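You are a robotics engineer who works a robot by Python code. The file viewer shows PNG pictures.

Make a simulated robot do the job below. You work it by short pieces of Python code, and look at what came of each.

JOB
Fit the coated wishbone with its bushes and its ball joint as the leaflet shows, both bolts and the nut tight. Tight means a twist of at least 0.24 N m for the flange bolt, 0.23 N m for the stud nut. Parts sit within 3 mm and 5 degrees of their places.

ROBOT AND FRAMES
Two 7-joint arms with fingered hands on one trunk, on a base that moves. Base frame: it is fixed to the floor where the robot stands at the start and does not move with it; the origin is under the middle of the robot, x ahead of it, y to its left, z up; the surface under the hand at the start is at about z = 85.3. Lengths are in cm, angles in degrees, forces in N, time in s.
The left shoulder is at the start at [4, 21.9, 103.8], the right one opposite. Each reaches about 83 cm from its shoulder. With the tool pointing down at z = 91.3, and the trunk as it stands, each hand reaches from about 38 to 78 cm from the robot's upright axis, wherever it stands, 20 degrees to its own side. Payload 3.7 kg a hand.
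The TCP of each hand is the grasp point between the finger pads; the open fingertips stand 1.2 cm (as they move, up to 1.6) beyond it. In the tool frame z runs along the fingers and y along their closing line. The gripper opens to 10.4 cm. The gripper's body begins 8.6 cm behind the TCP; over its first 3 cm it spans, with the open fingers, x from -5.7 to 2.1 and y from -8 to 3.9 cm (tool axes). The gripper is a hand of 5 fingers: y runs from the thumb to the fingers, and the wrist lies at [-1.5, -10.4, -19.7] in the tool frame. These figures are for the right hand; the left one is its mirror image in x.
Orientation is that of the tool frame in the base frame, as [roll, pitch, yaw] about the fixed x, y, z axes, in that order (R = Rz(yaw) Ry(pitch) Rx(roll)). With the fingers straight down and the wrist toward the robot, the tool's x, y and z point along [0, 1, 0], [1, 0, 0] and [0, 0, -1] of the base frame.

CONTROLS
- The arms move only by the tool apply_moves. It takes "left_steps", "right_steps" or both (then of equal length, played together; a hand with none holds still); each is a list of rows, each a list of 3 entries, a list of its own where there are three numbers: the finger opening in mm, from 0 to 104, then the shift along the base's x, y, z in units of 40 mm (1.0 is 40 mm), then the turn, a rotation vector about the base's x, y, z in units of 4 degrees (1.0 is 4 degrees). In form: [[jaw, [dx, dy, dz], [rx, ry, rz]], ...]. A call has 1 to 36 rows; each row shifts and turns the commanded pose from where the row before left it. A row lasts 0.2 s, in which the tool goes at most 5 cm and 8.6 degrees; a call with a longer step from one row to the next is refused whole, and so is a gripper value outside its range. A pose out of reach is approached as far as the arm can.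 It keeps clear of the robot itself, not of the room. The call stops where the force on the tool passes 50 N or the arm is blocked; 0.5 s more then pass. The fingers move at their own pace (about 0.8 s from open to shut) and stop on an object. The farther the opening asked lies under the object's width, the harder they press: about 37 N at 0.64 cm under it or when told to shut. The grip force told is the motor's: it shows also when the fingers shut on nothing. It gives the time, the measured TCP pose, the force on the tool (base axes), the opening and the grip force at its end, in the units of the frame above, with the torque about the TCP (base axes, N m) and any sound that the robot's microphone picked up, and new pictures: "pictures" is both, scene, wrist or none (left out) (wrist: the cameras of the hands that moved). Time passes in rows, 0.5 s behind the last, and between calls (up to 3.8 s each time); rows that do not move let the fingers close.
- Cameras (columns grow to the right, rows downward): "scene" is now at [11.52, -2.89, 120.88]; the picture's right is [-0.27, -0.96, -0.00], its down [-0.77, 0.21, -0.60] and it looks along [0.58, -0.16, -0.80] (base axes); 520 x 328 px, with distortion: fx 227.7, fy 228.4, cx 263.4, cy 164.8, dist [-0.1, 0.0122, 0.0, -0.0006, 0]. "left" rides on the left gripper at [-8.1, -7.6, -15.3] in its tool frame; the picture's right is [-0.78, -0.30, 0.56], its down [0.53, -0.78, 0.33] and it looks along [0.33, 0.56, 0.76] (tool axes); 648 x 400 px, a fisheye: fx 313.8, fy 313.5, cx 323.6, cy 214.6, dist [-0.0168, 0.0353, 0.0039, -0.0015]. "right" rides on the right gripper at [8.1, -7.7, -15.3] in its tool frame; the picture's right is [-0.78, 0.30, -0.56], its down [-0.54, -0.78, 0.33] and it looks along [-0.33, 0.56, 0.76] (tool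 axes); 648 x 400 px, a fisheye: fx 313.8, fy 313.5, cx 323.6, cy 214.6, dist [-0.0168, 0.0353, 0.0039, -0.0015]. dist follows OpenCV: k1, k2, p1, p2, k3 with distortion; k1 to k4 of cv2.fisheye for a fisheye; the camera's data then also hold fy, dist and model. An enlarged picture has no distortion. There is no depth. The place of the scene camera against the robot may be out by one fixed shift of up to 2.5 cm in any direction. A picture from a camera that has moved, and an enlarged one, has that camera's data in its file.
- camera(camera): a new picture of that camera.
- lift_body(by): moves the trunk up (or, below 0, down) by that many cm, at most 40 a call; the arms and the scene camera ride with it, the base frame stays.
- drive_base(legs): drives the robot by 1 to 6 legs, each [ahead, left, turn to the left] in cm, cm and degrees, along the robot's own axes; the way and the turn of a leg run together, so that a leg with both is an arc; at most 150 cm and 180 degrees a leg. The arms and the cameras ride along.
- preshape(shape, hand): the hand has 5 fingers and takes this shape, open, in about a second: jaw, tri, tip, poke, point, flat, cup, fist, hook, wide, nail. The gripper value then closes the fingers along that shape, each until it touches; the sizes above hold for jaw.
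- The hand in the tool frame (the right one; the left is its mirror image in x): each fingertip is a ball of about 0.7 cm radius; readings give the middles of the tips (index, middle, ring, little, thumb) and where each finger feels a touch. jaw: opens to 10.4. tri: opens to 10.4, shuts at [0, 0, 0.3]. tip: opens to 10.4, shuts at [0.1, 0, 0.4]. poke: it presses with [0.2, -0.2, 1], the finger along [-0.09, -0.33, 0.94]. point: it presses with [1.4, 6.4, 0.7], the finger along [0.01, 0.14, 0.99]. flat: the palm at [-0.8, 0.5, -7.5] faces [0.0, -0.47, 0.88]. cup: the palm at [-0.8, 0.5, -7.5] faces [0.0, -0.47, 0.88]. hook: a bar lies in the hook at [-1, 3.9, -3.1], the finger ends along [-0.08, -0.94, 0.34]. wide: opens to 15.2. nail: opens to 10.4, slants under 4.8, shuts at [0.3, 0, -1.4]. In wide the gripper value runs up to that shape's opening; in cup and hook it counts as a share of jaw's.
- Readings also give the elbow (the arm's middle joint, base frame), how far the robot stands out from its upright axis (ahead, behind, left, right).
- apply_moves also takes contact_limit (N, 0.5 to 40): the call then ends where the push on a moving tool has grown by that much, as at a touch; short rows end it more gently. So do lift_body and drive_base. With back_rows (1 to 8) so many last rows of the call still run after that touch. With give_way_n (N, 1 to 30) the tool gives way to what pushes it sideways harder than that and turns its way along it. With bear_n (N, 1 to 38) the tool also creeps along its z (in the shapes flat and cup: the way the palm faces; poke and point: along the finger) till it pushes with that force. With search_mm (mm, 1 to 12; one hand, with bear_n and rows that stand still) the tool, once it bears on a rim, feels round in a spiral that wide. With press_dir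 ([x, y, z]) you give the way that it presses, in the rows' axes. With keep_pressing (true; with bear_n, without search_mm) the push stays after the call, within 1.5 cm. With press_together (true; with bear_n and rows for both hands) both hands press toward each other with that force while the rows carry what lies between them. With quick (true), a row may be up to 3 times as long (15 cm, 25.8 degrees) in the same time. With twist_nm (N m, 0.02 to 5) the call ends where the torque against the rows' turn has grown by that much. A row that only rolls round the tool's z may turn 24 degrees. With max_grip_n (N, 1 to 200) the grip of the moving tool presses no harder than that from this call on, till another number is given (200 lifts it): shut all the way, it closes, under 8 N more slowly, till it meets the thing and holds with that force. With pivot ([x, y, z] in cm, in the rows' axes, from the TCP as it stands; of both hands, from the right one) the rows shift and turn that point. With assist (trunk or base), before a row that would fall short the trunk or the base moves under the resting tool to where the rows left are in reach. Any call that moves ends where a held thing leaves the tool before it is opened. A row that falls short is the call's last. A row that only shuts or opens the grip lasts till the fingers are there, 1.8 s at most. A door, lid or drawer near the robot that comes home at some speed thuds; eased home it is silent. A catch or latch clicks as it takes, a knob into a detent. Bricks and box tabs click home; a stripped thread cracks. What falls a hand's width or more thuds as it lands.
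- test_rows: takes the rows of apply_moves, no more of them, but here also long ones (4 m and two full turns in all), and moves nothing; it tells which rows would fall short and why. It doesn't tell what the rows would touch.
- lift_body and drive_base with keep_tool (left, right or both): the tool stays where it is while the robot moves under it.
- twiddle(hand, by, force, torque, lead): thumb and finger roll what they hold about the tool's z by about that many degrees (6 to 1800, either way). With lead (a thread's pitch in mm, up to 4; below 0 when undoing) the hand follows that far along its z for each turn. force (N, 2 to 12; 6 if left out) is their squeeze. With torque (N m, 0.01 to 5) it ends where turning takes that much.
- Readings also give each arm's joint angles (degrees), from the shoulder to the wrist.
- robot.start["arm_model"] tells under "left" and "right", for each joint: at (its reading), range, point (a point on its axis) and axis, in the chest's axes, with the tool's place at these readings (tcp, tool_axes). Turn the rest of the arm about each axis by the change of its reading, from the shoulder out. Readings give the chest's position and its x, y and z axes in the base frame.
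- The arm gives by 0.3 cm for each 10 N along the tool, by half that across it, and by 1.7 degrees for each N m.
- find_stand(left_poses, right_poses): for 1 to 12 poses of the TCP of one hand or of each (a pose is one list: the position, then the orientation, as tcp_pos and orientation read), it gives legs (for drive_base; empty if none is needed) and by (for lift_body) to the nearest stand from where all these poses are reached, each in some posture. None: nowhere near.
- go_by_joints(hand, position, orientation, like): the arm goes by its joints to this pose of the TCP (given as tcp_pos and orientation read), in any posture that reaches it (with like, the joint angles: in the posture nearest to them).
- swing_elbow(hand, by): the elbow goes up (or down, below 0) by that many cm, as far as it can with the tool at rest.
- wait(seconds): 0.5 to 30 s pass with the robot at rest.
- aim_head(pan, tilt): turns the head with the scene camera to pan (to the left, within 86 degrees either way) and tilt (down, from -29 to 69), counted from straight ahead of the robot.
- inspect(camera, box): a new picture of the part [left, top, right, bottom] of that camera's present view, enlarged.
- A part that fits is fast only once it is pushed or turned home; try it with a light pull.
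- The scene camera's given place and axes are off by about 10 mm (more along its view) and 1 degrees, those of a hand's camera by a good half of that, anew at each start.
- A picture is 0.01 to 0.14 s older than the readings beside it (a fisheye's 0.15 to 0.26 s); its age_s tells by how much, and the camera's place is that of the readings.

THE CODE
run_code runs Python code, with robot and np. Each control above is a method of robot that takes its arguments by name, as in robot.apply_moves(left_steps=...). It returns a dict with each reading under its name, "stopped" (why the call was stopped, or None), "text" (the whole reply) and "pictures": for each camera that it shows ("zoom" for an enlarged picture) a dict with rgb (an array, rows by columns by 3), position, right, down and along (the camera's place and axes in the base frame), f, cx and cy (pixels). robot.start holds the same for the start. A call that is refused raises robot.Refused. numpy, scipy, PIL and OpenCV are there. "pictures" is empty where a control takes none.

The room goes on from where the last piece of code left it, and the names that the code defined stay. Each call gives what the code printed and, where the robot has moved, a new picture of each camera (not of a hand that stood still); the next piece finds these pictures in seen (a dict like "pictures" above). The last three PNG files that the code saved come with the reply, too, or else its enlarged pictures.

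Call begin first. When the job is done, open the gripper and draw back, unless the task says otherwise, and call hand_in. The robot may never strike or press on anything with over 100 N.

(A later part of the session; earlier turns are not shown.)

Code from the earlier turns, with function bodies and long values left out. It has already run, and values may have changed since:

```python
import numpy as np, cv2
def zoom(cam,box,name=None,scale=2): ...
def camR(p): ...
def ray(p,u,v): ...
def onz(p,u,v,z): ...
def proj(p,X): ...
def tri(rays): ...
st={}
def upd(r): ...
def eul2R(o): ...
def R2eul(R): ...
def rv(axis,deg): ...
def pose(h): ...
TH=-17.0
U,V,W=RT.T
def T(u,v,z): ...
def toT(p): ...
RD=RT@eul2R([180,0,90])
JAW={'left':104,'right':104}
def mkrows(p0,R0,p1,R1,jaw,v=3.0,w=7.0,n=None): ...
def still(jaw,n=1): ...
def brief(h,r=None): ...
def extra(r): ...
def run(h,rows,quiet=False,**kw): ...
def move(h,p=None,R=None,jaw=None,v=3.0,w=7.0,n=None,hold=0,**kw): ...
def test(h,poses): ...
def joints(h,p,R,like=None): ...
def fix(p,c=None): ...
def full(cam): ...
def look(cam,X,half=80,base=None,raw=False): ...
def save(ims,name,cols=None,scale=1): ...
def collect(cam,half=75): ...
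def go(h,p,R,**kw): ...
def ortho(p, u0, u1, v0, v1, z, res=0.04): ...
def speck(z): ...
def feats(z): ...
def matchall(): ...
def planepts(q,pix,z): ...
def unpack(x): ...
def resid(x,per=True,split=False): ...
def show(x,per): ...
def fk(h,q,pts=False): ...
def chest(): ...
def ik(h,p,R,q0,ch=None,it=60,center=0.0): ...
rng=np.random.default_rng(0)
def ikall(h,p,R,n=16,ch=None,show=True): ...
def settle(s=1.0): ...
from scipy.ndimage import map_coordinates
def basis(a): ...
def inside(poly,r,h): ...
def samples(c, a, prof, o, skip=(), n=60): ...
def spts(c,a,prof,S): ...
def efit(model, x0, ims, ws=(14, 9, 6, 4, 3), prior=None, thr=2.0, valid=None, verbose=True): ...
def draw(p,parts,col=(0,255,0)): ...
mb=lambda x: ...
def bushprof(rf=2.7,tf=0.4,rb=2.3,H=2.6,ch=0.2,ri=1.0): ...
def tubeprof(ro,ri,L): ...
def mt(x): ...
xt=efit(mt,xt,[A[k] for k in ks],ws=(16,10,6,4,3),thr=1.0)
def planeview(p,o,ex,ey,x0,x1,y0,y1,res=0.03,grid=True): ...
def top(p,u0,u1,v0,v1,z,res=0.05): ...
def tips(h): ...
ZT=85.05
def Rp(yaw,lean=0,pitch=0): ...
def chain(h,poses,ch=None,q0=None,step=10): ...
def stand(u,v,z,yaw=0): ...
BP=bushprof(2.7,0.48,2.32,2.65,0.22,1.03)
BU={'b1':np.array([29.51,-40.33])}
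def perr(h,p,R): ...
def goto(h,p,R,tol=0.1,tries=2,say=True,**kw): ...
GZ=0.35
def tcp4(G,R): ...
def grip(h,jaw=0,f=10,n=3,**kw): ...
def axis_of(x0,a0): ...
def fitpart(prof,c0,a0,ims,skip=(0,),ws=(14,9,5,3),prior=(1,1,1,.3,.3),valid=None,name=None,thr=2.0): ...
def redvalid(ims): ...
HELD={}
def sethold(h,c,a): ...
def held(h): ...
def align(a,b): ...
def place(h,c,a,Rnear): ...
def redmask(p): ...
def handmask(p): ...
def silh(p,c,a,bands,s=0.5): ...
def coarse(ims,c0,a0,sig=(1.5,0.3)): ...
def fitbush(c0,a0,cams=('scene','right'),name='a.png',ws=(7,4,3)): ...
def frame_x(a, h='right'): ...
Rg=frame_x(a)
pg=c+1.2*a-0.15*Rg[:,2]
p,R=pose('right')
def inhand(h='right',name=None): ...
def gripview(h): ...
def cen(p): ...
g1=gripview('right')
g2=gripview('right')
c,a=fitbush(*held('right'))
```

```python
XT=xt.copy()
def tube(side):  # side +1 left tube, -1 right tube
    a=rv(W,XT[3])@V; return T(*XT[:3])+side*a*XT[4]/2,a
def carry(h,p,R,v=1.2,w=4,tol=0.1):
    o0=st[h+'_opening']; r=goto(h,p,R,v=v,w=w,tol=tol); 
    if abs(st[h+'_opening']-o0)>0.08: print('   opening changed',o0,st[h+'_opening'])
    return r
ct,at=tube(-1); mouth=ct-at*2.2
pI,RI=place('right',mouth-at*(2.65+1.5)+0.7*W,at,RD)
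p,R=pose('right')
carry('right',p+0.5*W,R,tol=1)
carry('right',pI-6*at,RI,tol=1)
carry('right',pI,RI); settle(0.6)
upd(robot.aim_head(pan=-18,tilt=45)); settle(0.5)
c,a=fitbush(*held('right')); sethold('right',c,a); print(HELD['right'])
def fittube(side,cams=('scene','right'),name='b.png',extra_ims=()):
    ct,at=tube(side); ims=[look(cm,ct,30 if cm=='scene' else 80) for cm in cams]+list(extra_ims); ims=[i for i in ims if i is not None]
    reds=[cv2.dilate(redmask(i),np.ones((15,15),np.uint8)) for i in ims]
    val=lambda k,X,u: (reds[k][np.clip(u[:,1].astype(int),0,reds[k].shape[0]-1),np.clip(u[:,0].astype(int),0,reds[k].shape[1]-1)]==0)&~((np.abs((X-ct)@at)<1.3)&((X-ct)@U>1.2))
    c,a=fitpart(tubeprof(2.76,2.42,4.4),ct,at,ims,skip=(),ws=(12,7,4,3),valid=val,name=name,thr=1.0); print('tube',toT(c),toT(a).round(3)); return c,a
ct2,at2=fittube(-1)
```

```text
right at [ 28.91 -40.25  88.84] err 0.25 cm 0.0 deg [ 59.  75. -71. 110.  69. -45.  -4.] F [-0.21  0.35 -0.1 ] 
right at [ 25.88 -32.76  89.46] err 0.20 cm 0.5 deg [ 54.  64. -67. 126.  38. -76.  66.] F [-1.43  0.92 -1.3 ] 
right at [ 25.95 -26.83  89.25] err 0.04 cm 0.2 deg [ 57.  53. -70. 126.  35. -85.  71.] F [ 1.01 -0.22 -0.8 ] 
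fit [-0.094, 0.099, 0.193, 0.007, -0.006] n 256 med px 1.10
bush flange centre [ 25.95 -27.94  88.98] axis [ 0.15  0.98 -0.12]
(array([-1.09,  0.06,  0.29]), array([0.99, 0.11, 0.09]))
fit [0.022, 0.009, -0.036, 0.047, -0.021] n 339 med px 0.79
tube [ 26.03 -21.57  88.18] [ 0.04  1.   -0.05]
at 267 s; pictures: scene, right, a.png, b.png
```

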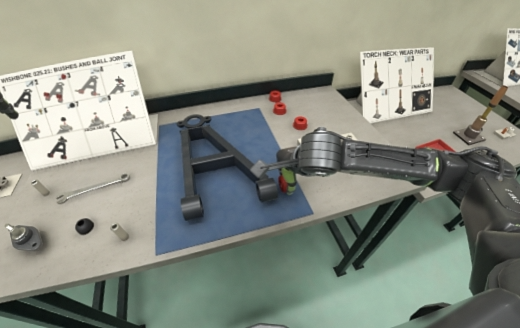

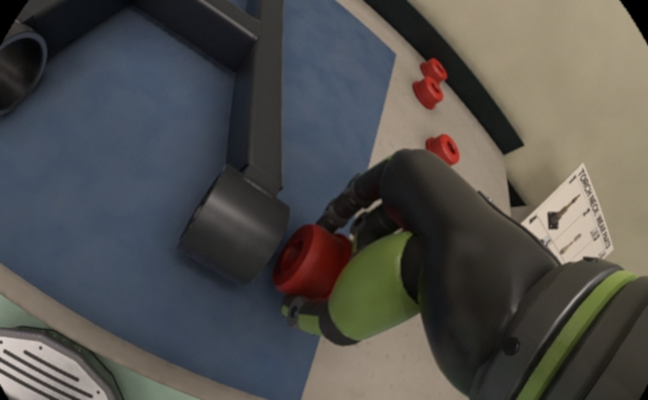

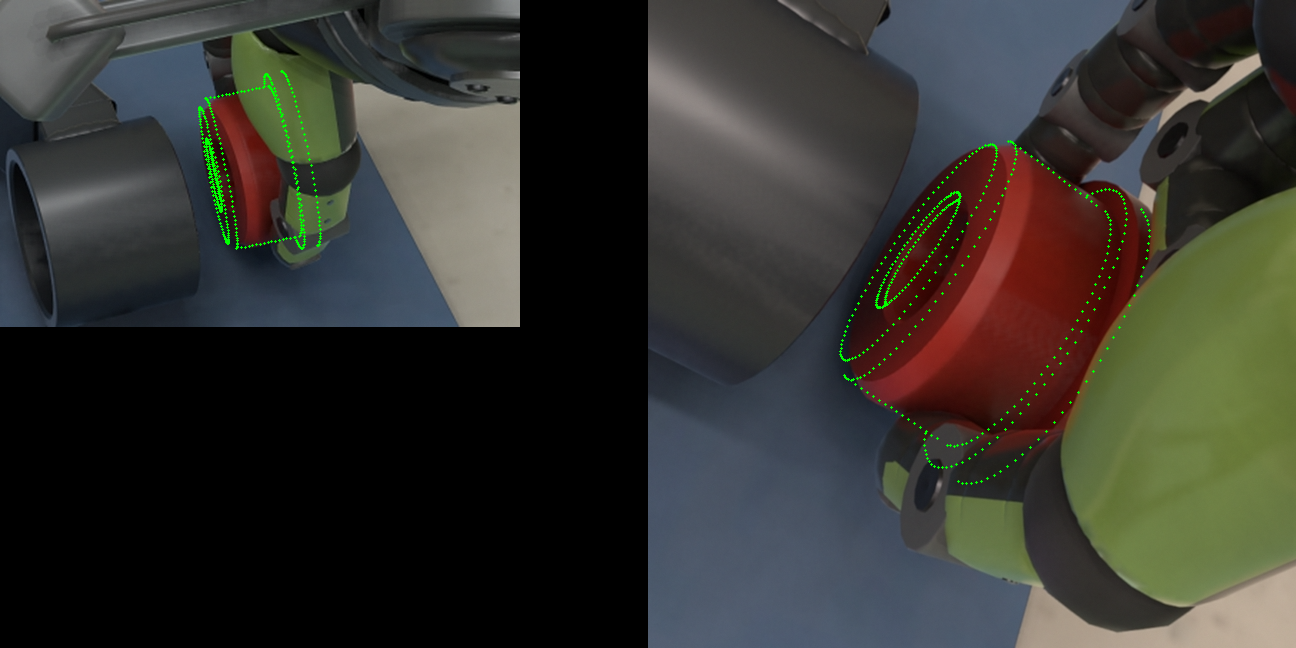

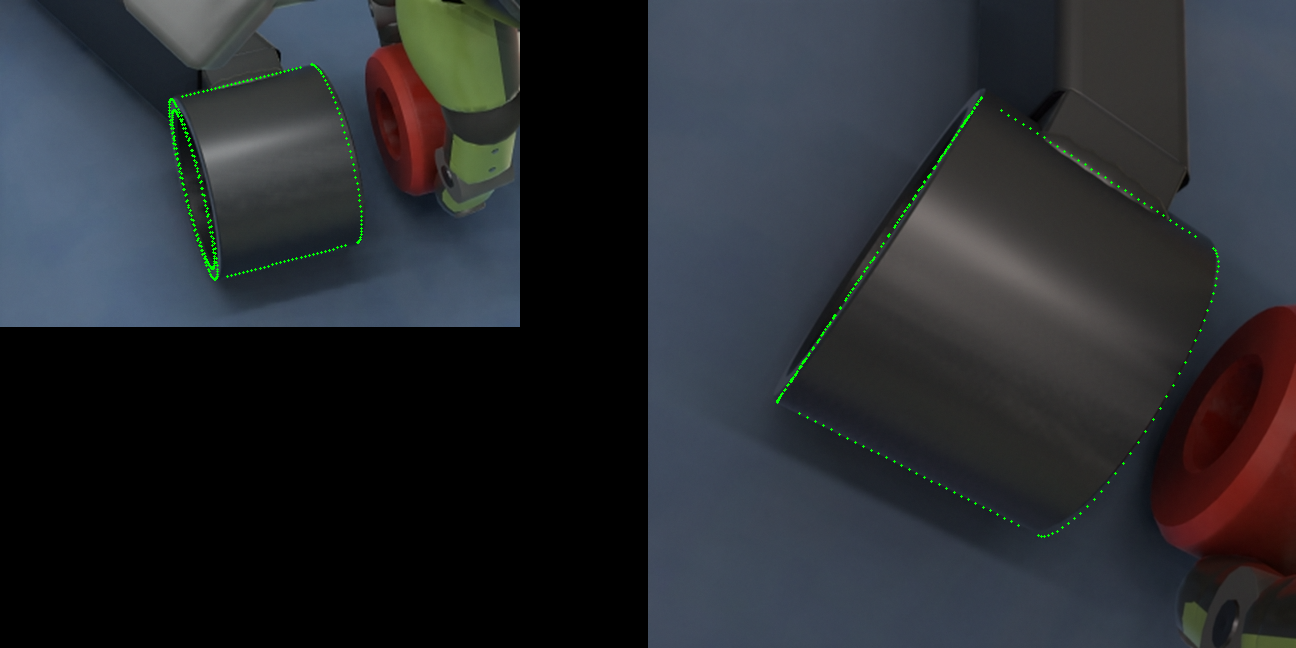

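```python
def escore(parts,ims,valid=None):
    tot=0;n=0
    for k,p in enumerate(ims):
        if 'G' not in p: p['G']=cv2.GaussianBlur(p['rgb'].astype(np.float32),(0,0),1.2)
        for c,a,prof,skip in parts:
            S=samples(c,a,prof,p['position'],skip); X,tn=spts(c,a,prof,S); u=proj(p,X); t=proj(p,X+0.01*tn)-u; t/=np.linalg.norm(t,axis=1)[:,None]+1e-12; nrm=np.c_[-t[:,1],t[:,0]]
            ok=np.ones(len(u),bool) if valid is None else valid(k,X,u)
            I=[np.stack([map_coordinates(p['G'][...,ch],[(u+s*nrm)[:,1],(u+s*nrm)[:,0]],order=1,mode='nearest') for ch in range(3)],-1) for s in(-1.5,1.5)]
            tot+=(np.minimum(np.linalg.norm(I[0]-I[1],axis=1),15)*ok).sum(); n+=len(u)
    return tot/n
def multifit(prof,c0,a0,ims,skip=(0,),valid=None,name=None,n=8,sig=(0.15,0.05),prior=(.5,.5,.5,.2,.2),ws=(10,6,4,3,3),thr=1.2):
    m=lambda x:[(np.array(c0)+x[:3],axis_of(x[3:5],a0),prof,skip)]; res=[]
    for k in range(n):
        x=np.r_[rng.normal(size=3)*sig[0],rng.normal(size=2)*sig[1]]*(k>0)
        x=efit(m,x,ims,ws=ws,prior=prior,valid=valid,thr=thr,verbose=False); res.append((escore(m(x),ims,valid),x))
    res.sort(key=lambda r:-r[0]); x=res[0][1]
    print('   scores',[round(r[0],2) for r in res],'best',x.round(3))
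    if name: save([draw(i,m(x)) for i in ims],name)
    return m(x)[0][:2]
def heldbush(h='right',cams=None,name='a.png'):
    c,a=held(h); ims=[look(cm,c+1.3*a,30 if cm=='scene' else 80) for cm in (cams or('scene',h))]; ims=[i for i in ims if i is not None]
    c,a=multifit(BP,c,a,ims,valid=redvalid(ims),name=name); sethold(h,c,a); print('bush',toT(c),toT(a).round(3),'in tool',HELD[h][0],HELD[h][1].round(3)); return c,a
HELD['right']=(np.array([-1.12,0.06,0.39]),np.array([1.,-0.04,-0.03]))
c,a=heldbush()
def fittube(side,cams=('scene','right'),name='b.png'):
    ct,at=tube(side); ims=[look(cm,ct,30 if cm=='scene' else 80) for cm in cams]; ims=[i for i in ims if i is not None]
    reds=[cv2.dilate(redmask(i),np.ones((15,15),np.uint8)) for i in ims]
    val=lambda k,X,u: (reds[k][np.clip(u[:,1].astype(int),0,reds[k].shape[0]-1),np.clip(u[:,0].astype(int),0,reds[k].shape[1]-1)]==0)&~((np.abs((X-ct)@at)<1.3)&((X-ct)@U>1.2))
    c,a=multifit(tubeprof(2.76,2.42,4.4),ct,at,ims,skip=(),valid=val,name=name,thr=1.0,sig=(0.1,0),prior=(1,1,1,1e-4,1e-4),n=4); print('tube',toT(c),toT(a).round(3)); return c,a
ct2,at2=fittube(-1)
```

```text
scores [np.float32(6.56), np.float32(5.05), np.float32(5.01), np.float32(4.95), np.float32(4.54), np.float32(4.31), np.float32(3.81), np.float32(3.25)] best [ 0.09 -0.11  0.1   0.01 -0.01]
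bush [ 26.08 -28.04  88.98] [ 0.02  1.   -0.01] in tool [-1.19  0.18  0.29] [ 1.   -0.03 -0.01]
   scores [np.float32(9.82), np.float32(9.81), np.float32(8.83), np.float32(8.82)] best [-0.01  0.03  0.05  0.01 -0.  ]
tube [ 26.   -21.56  88.27] [ 0.01  1.   -0.01]
at 267 s; pictures: a.png, b.png
```

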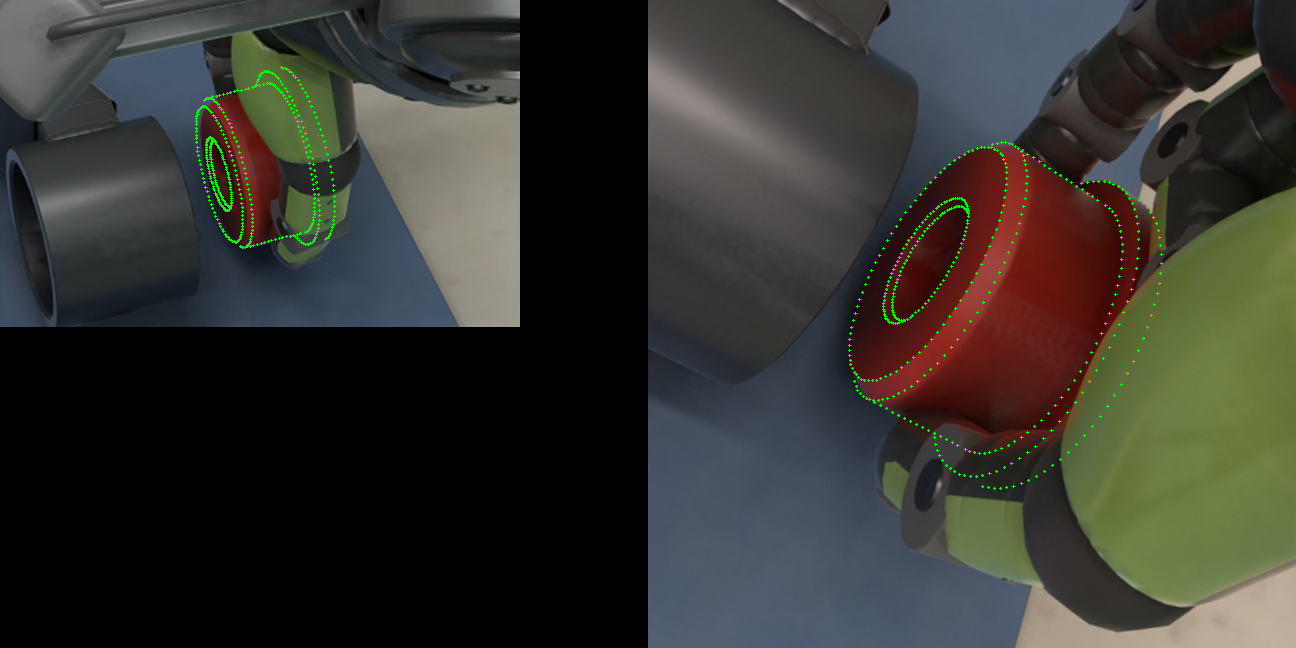

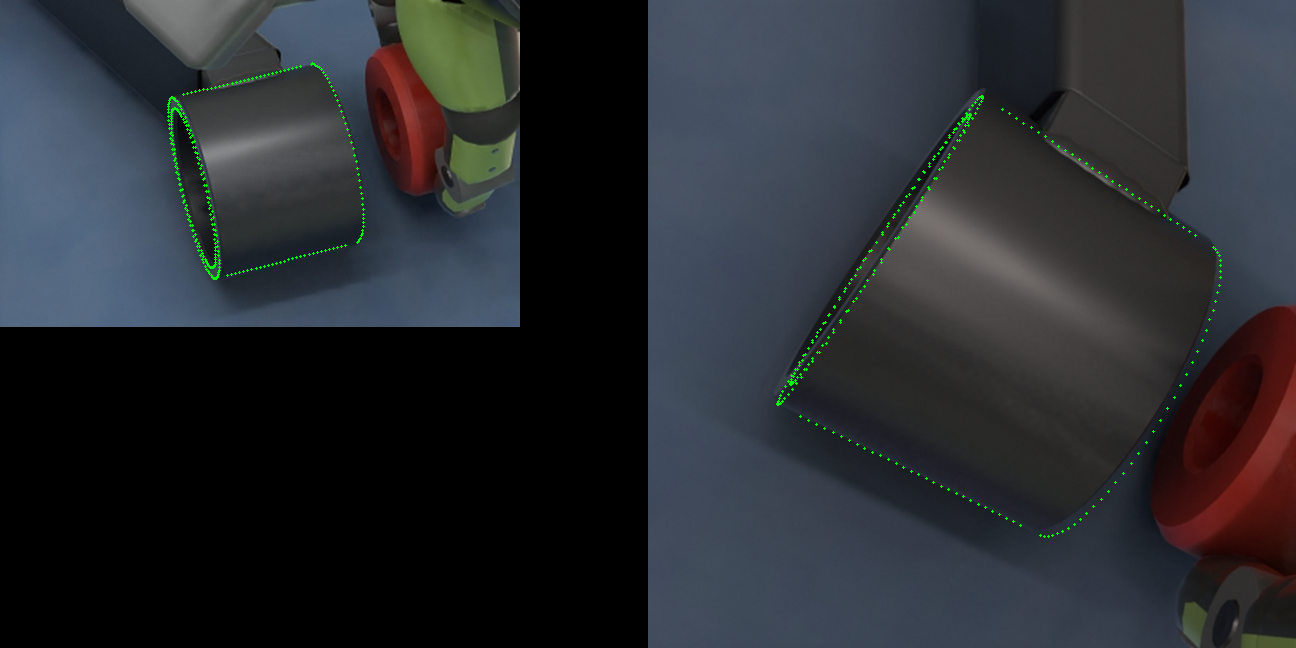

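```python
mouth=T(26.0,-21.56,88.22)-at*2.2
def bushdepth(h='right',mouth=None,ax=None):
    c,a=held(h); n=c+2.65*a-mouth; print('   nose depth %.2f, off axis'%(n@ax),toT(n-(n@ax)*ax))
pI,RI=place('right',mouth-at*(2.65+0.4),at,pose('right')[1])
carry('right',pI,RI,v=0.6,tol=0.07); bushdepth('right',mouth,at)
r=move('right',pose('right')[0]+at*1.4,None,v=0.15,contact_limit=3); bushdepth('right',mouth,at)
r=settle(0.6); brief('right',r)
save([look('scene',mouth,30),look('right',mouth,80)],'a.png')
```

```text
right at [ 25.79 -25.58  88.49] err 0.03 cm 0.3 deg [ 56.  51. -70. 125.  33. -85.  72.] F [-0.41 -0.02 -0.9 ] 
   nose depth -0.37, off axis [ 0. -0. -0.]
right t 272.4 T [ 25.95 -24.45  88.34] F [ 0.37 -1.56 -2.  ] M [-0.    0.01  0.04] open 4.12 grip 6.2 z [-0.   -0.02 -1.  ] y [ 1.   -0.05  0.  ] stop stopped in row 10 (right hand): the force on the tool changed by as much as was asked; the commanded pose now lies on the row's line, as far along as the tool got
   > right_touch: [[-0.03, 2.43, 0.37], -, -, -, [0.22, -2.07, 0.35]]
   > right joints allow a turn about the tool's z of: [100.0, -230.0]
   > stopped in row 10 (right hand): the force on the tool changed by as much as was asked; the commanded pose now lies on the row's line, as far along as the tool got
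   nose depth 0.76, off axis [ 0.14 -0.   -0.15]
right t 273.0 T [ 25.95 -24.45  88.35] F [-0.25 -1.23 -2.  ] M [-0.   -0.03  0.04] open 4.12 grip 6.3 z [-0.   -0.02 -1.  ] y [ 1.   -0.05  0.  ] stop None
   > left_mean force: [0.02, -0.1, -0.03]
   > right_mean force: [0.15, -1.61, -1.82]
   > right_touch: [[0.06, 2.38, 0.36], -, -, -, [0.07, -2.14, 0.28]]
at 273 s; pictures: scene, right, a.png
```

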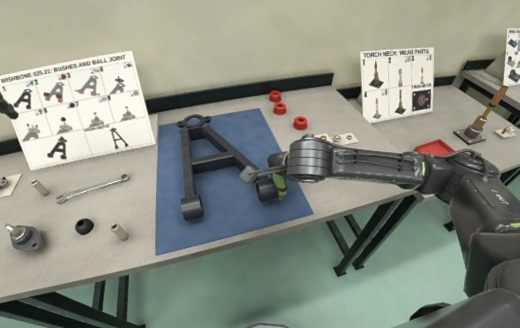

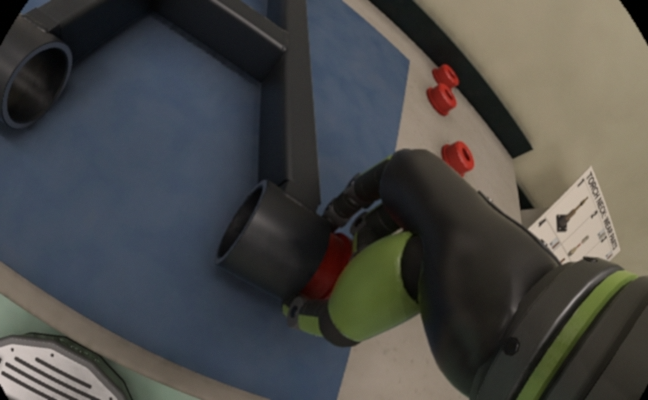

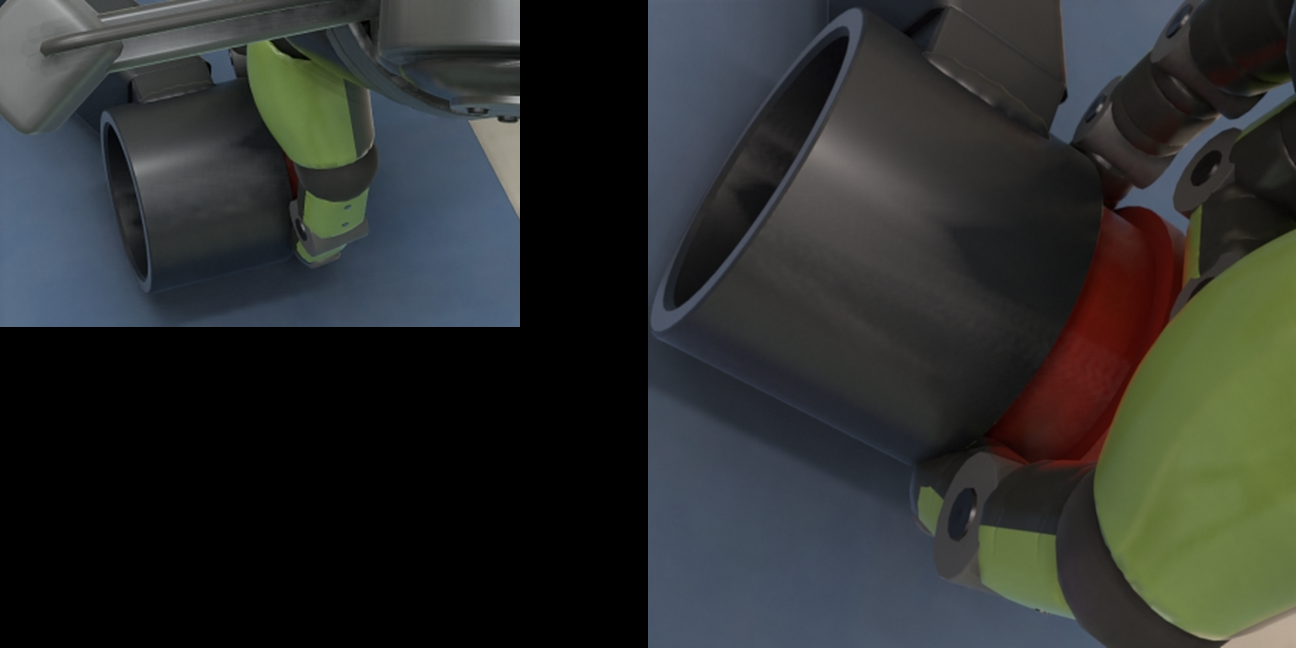

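```python
r=run('right',still(66,3))
p,R=pose('right')
r=move('right',p-at*1.0+0.3*W,None,v=0.4,hold=0)
r=move('right',p-at*3.5+0.3*W,None,v=0.8,hold=2); settle(0.6)
save([look('scene',mouth,30),look('right',mouth,80)],'a.png')
```

```text
right t 274.7 T [ 25.79 -24.48  88.45] F [-0.29 -0.09  0.4 ] M [0.   0.   0.01] open 6.8 grip 0.1 z [-0.   -0.02 -1.  ] y [ 1.   -0.05 -0.  ] stop None
   > left_mean force: [-0.14, 0.32, 0.01]
   > right_mean force: [-0.05, -0.58, -0.35]
   > right joints allow a turn about the tool's z of: [100.0, -230.0]
right t 275.6 T [ 25.84 -25.45  88.72] F [ 0.48  0.15 -0.1 ] M [-0.02  0.04 -0.02] open 6.8 grip 0.1 z [-0.   -0.02 -1.  ] y [ 1.   -0.05 -0.  ] stop None
   > right joints allow a turn about the tool's z of: [100.0, -230.0]
right t 276.9 T [ 25.8  -28.04  88.77] F [0.19 0.06 0.2 ] M [0.01 0.01 0.02] open 6.8 grip 0.1 z [-0.   -0.02 -1.  ] y [ 1.   -0.05 -0.  ] stop None
   > left_mean force: [-0.42, -0.07, -0.07]
   > right_mean force: [-0.17, 0.15, 0.33]
   > right joints allow a turn about the tool's z of: [100.0, -230.0]
at 278 s; pictures: scene, right, a.png
```

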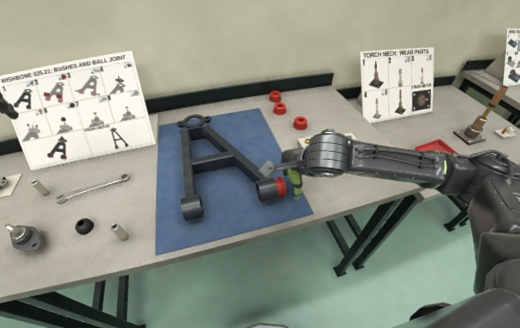

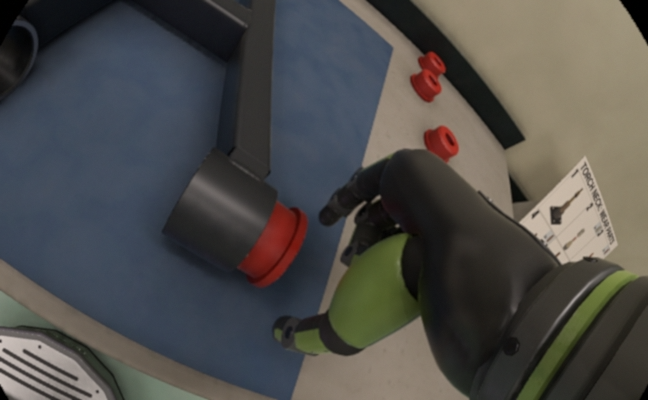

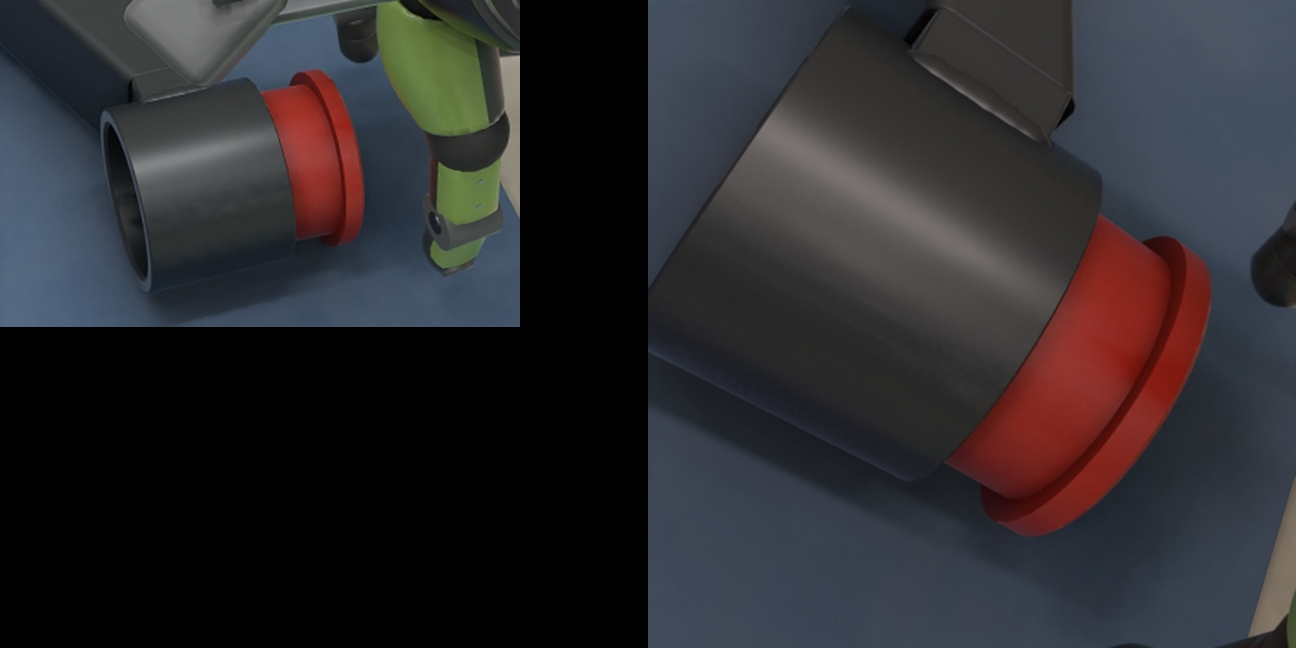

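```python
def meanF(h,s=0.6):
    r=settle(s); return np.array(r[h+'_mean force']),r
Rpu=Rp(-0.8,25); mouth=T(26.0,-21.56,88.13)-at*2.2
goto('right',tcp4(mouth-at*3.6,Rpu),Rpu,jaw=20,v=1)
def G(h): p,R=pose(h); return p+GZ*R[:,2]
for k in range(4):
    r=move('right',pose('right')[0]+at*(1.4 if k==0 else 0.5),None,v=0.15,contact_limit=3,quiet=True); s=r['stopped']; extra(r)
    F,r=meanF('right'); print('G from mouth %.2f'%((G('right')-mouth)@at),'F',toT(F),s and s[:30])
    if F@at<-5: break
save([look('scene',mouth,30),look('right',mouth,80)],'a.png')
```

```text
right at [ 25.89 -27.61  88.48] err 0.11 cm 0.1 deg [ 45.  68. -62. 122.  47. -47.  70.] F [-0.16 -0.15  0.1 ] 
   > right joints allow a turn about the tool's z of: [120.0, -20.0]
G from mouth -2.28 F [-0.14 -0.27  0.07] None
   > right joints allow a turn about the tool's z of: [120.0, -20.0]
G from mouth -1.64 F [-0.06 -0.17  0.09] None
   > right_touch: [[0.35, 1.67, 0.92], -, -, -, [0.59, -1.72, 0.6]]
   > right joints allow a turn about the tool's z of: [120.0, -30.0]
G from mouth -1.20 F [-1.06 -2.46  0.26] None
   > right_touch: [[0.65, 1.84, 0.57], -, -, -, [0.41, -2.05, 1.07]]
   > right joints allow a turn about the tool's z of: [120.0, -30.0]
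   > heard: snap
   > stopped in row 4 (right hand): the force on the tool changed by as much as was asked; the commanded pose now lies on the row's line, as far along as the tool got
G from mouth -1.23 F [-0.15 -2.76  0.33] stopped in row 4 (right hand):
at 289 s; pictures: scene, right, a.png
```

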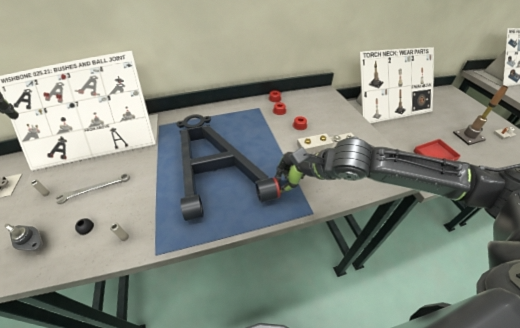

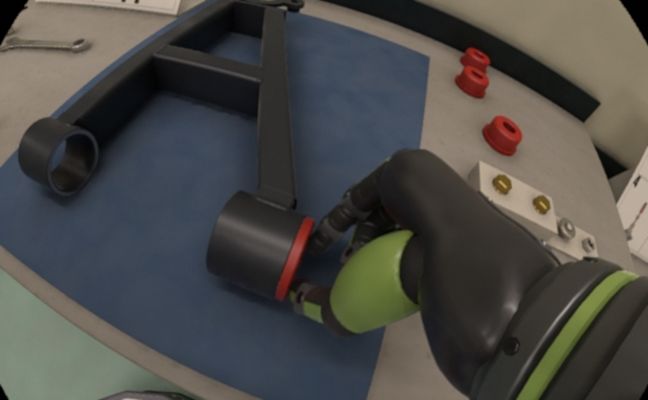

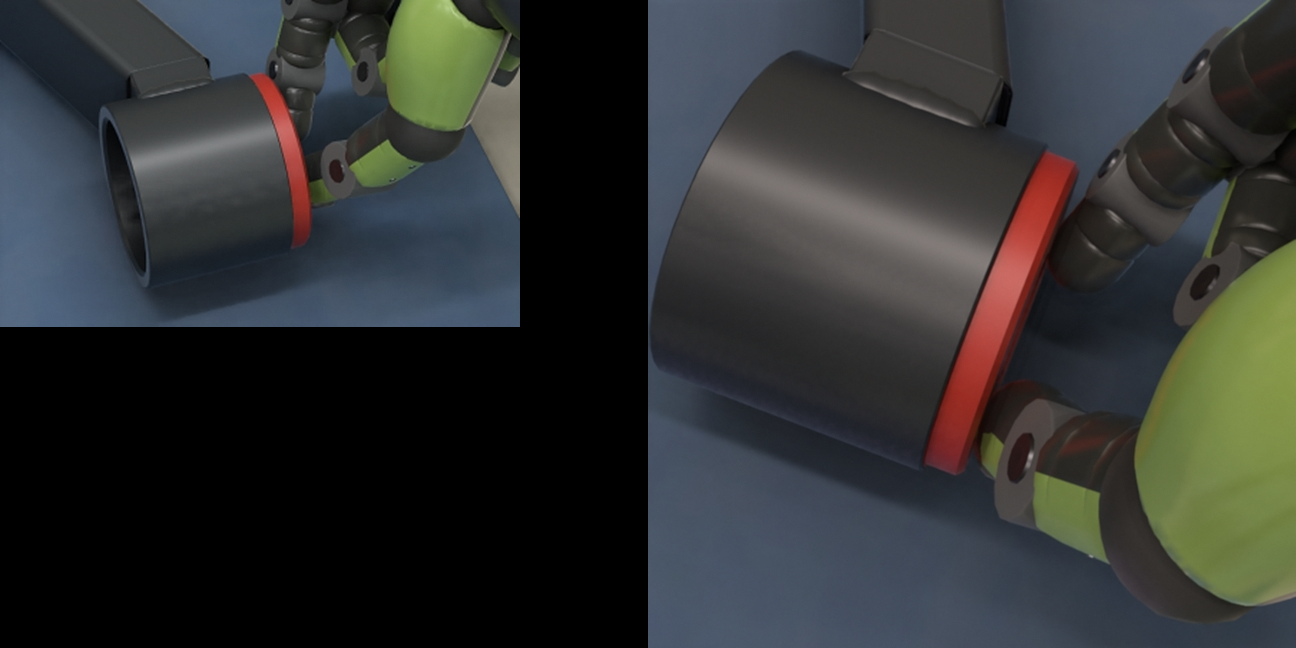

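```python
p,R=pose('right')
move('right',p-at*2,None,v=1,quiet=True)
goto('right',T(27,-32,100),RD,jaw=66,tries=0)
goto('right',T(30,-36,106),RD,tries=0)
def base():
    x,y,hd=st['robot x, y, heading']; return toT([x,y,0])[:2],hd-TH
def drive(u,v,yaw=0,**kw):
    b,hd=base(); d=rv([0,0,1],-hd)@np.array([u-b[0],v-b[1],0])
    r=upd(robot.drive_base(legs=[[float(d[0]),float(d[1]),float(yaw-hd)]],**kw)); print('base',base(),r['stopped']); extra(r); return r
drive(-18,-25)
upd(robot.aim_head(pan=5,tilt=45)); settle(1)
def fitwish(cams=('scene',),name='b.png'):
    global XT
    ims=[]
    for cm in cams:
        b=full(cm); ims+=[look(cm,tube(s)[0],30 if cm=='scene' else 60,b) for s in(1,-1)]
    ims=[i for i in ims if i is not None]
    reds=[cv2.dilate(redmask(i),np.ones((11,11),np.uint8)) for i in ims]
    val=lambda k,X,u: (reds[k][np.clip(u[:,1].astype(int),0,reds[k].shape[0]-1),np.clip(u[:,0].astype(int),0,reds[k].shape[1]-1)]==0)
    m=lambda x: mt(np.r_[x,XT[4:]]); res=[]
    for k in range(5):
        x=efit(m,XT[:4]+(k>0)*rng.normal(size=4)*[.15,.15,0,.3],ims,ws=(16,10,6,4,3),thr=1.0,prior=[2,2,0.004 if len(cams)==1 else 1,5],valid=val,verbose=False); res.append((escore(m(x),ims,val),x))
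    res.sort(key=lambda r:-r[0]); x=res[0][1]; print('wishbone',x,[round(float(r[0]),1) for r in res])
    if name: save([draw(i,m(x)) for i in ims],name,2,0.8)
    return x
XT[2]=88.15
x=fitwish(('scene','left'))
```

```text
right at [ 27.09 -32.03 100.17] err 0.19 cm 0.3 deg [ 67.  62. -57. 126.  56. -86.  57.] F [ 0.31 -0.32  0.2 ] 
right at [ 29.71 -36.12 105.94] err 0.32 cm 0.5 deg [ 74.  63. -54. 116.  65. -88.  46.] F [-0.54  0.05  0.2 ] 
base (array([-18.31, -25.22]), 0.1999999999999993) None
wishbone [ 26.24 -12.08  88.04  -0.99] [5.6, 5.6, 5.6, 5.6, 5.6]
at 297 s; pictures: scene, right, left, b.png
```

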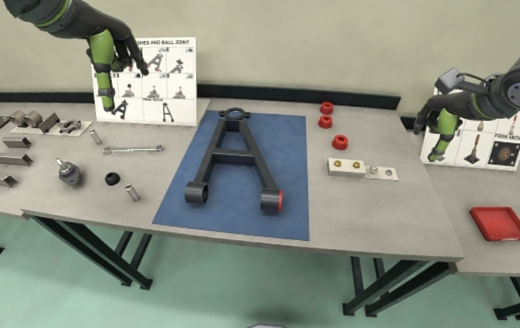

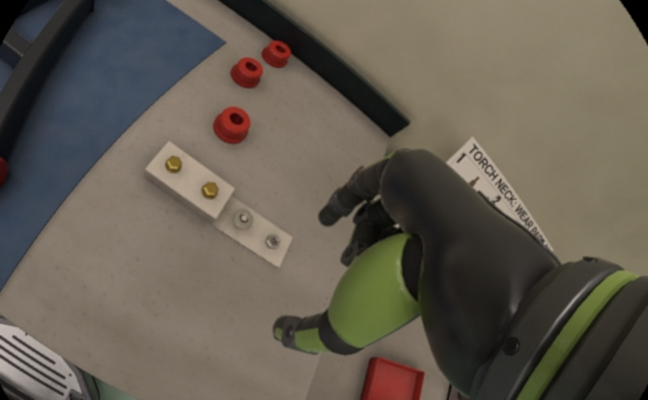

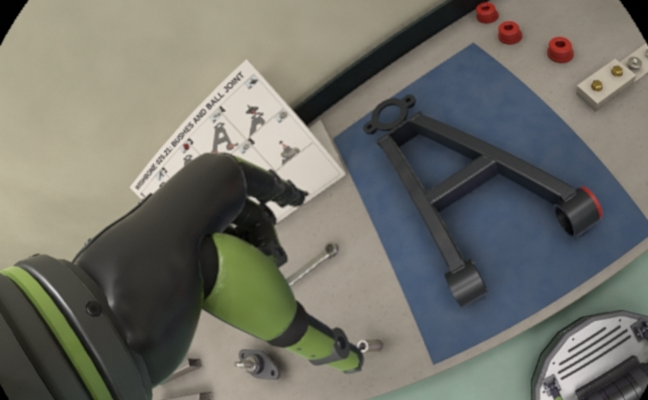

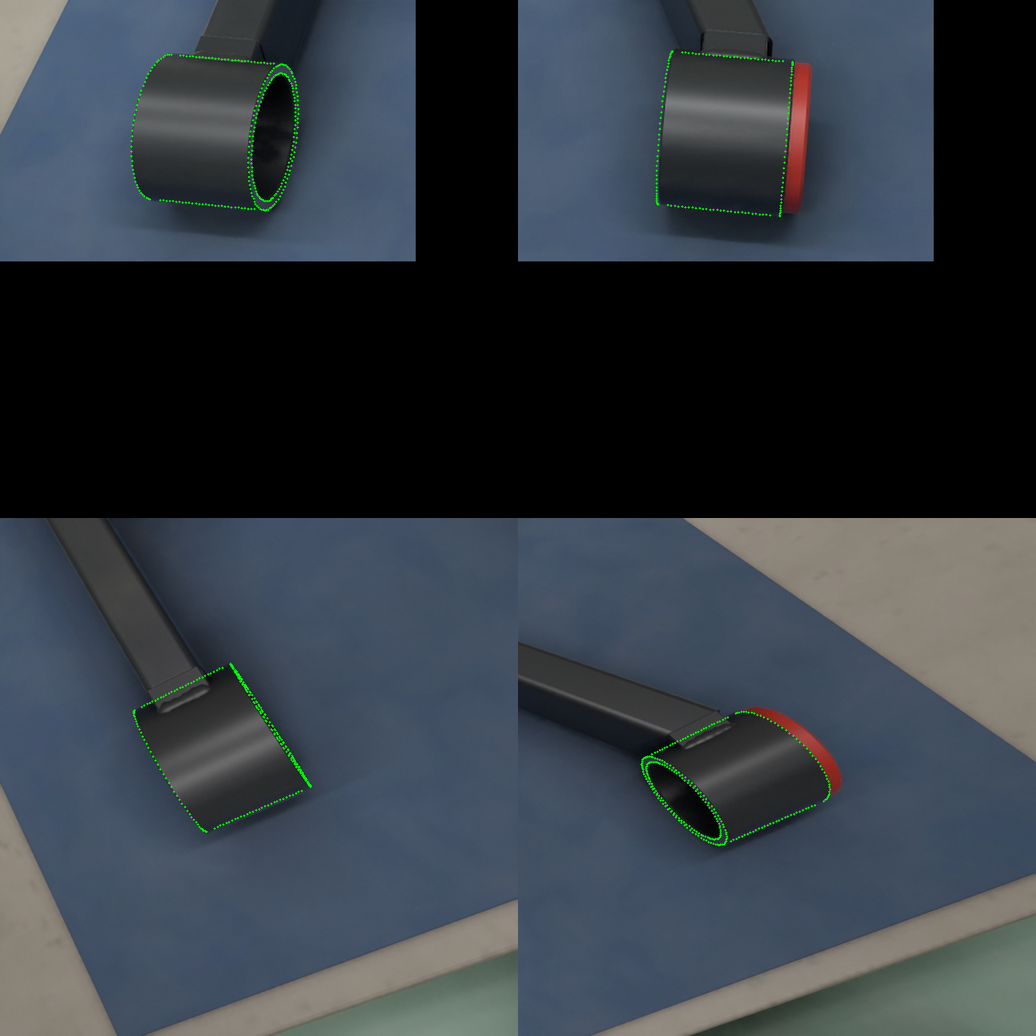

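```python
def shape(h,s): 
    r=upd(robot.preshape(shape=s,hand=h)); JAW[h]=104; extra(r); return r
def standing(u,v,cams=('scene','right'),name='a.png'):
    c0=T(u,v,ZT); ims=[look(c,c0+1.3*W,28 if c=='scene' else 70) for c in cams]; ims=[i for i in ims if i is not None]
    c,a=multifit(BP,c0,W,ims,valid=redvalid(ims),name=name,n=5,sig=(0.2,0),prior=(1,1,1,1e-4,1e-4),ws=(16,10,6,4,3)); print('standing',toT(c)); return toT(c)[:2]
shape('right','tri')
goto('right',T(*BU['b2'],100),RD,jaw=64,tries=0)
goto('right',T(*BU['b2'],92),RD); settle(0.6)
uv=standing(*BU['b2'],name='b.png')
r=move('right',T(*uv,ZT+1.95),RD,v=0.5,contact_limit=3,hold=1)
grip('right',0,8)
r=move('right',T(*uv,ZT+3.5),RD,v=0.8,hold=2); settle(0.6)
sethold('right',pose('right')[0]-1.95*W,W); c,a=heldbush()
```

```text
right at [ 52.31 -42.86  99.93] err 0.21 cm 0.3 deg [ 81.  22. -63.  56.  51. -72.  30.] F [-0.35  0.1   0.  ] 
right at [ 52.35 -43.07  92.03] err 0.07 cm 0.4 deg [ 73.  23. -66.  56.  48. -63.  32.] F [-0.63  0.02  0.9 ] 
   scores [np.float32(13.23), np.float32(13.23), np.float32(13.23), np.float32(13.23), np.float32(13.23)] best [-0.2   0.01  0.18  0.    0.  ]
standing [ 52.22 -43.08  85.23]
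right t 305.5 T [ 52.25 -43.2   87.08] F [ 0.2  -0.99 -0.4 ] M [ 0.01  0.   -0.01] open 6.48 grip 0.1 z [ 0.01  0.   -1.  ] y [ 1.   -0.    0.01] stop None
   > right joints allow a turn about the tool's z of: [50.0, -40.0]
right t 307.4 T [ 52.28 -43.22  87.05] F [-0.5   0.27 -0.8 ] M [0.02 0.01 0.02] open 3.93 grip 7.7 z [ 0.01  0.   -1.  ] y [1.   0.   0.01] stop None
   > left_mean force: [0.22, -0.14, 0.16]
   > right_mean force: [0.14, 0.13, -0.1]
   > right_touch: [[0.82, 2.1, 0.46], [-0.75, 1.88, 0.41], -, -, [0.22, -2.38, 0.3]]
   > right joints allow a turn about the tool's z of: [50.0, -40.0]
   tips [0.89, 2.54, 0.39] [0.0, -2.86, 0.25]
right t 308.4 T [ 52.33 -43.04  88.56] F [-0.12  0.38 -1.3 ] M [-0.   -0.02 -0.02] open 3.88 grip 8.2 z [-0.01 -0.01 -1.  ] y [ 1.   -0.   -0.01] stop None
   > left_mean force: [0.07, 0.07, 0.54]
   > right_mean force: [-0.26, -0.09, -0.11]
   > right_touch: [[0.73, 2.11, 0.37], [-0.72, 1.94, 0.33], -, -, [0.12, -2.43, 0.3]]
   > right joints allow a turn about the tool's z of: [50.0, -40.0]
   scores [np.float32(10.28), np.float32(10.26), np.float32(9.49), np.float32(7.3), np.float32(7.28), np.float32(7.1), np.float32(6.73), np.float32(3.67)] best [-0.22  0.15  0.08  0.02 -0.03]
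bush [ 52.08 -42.95  86.69] [0.02 0.02 1.  ] in tool [ 0.09 -0.24  1.87] [ 0.02  0.02 -1.  ]
at 309 s; pictures: scene, right, b.png, a.png
```

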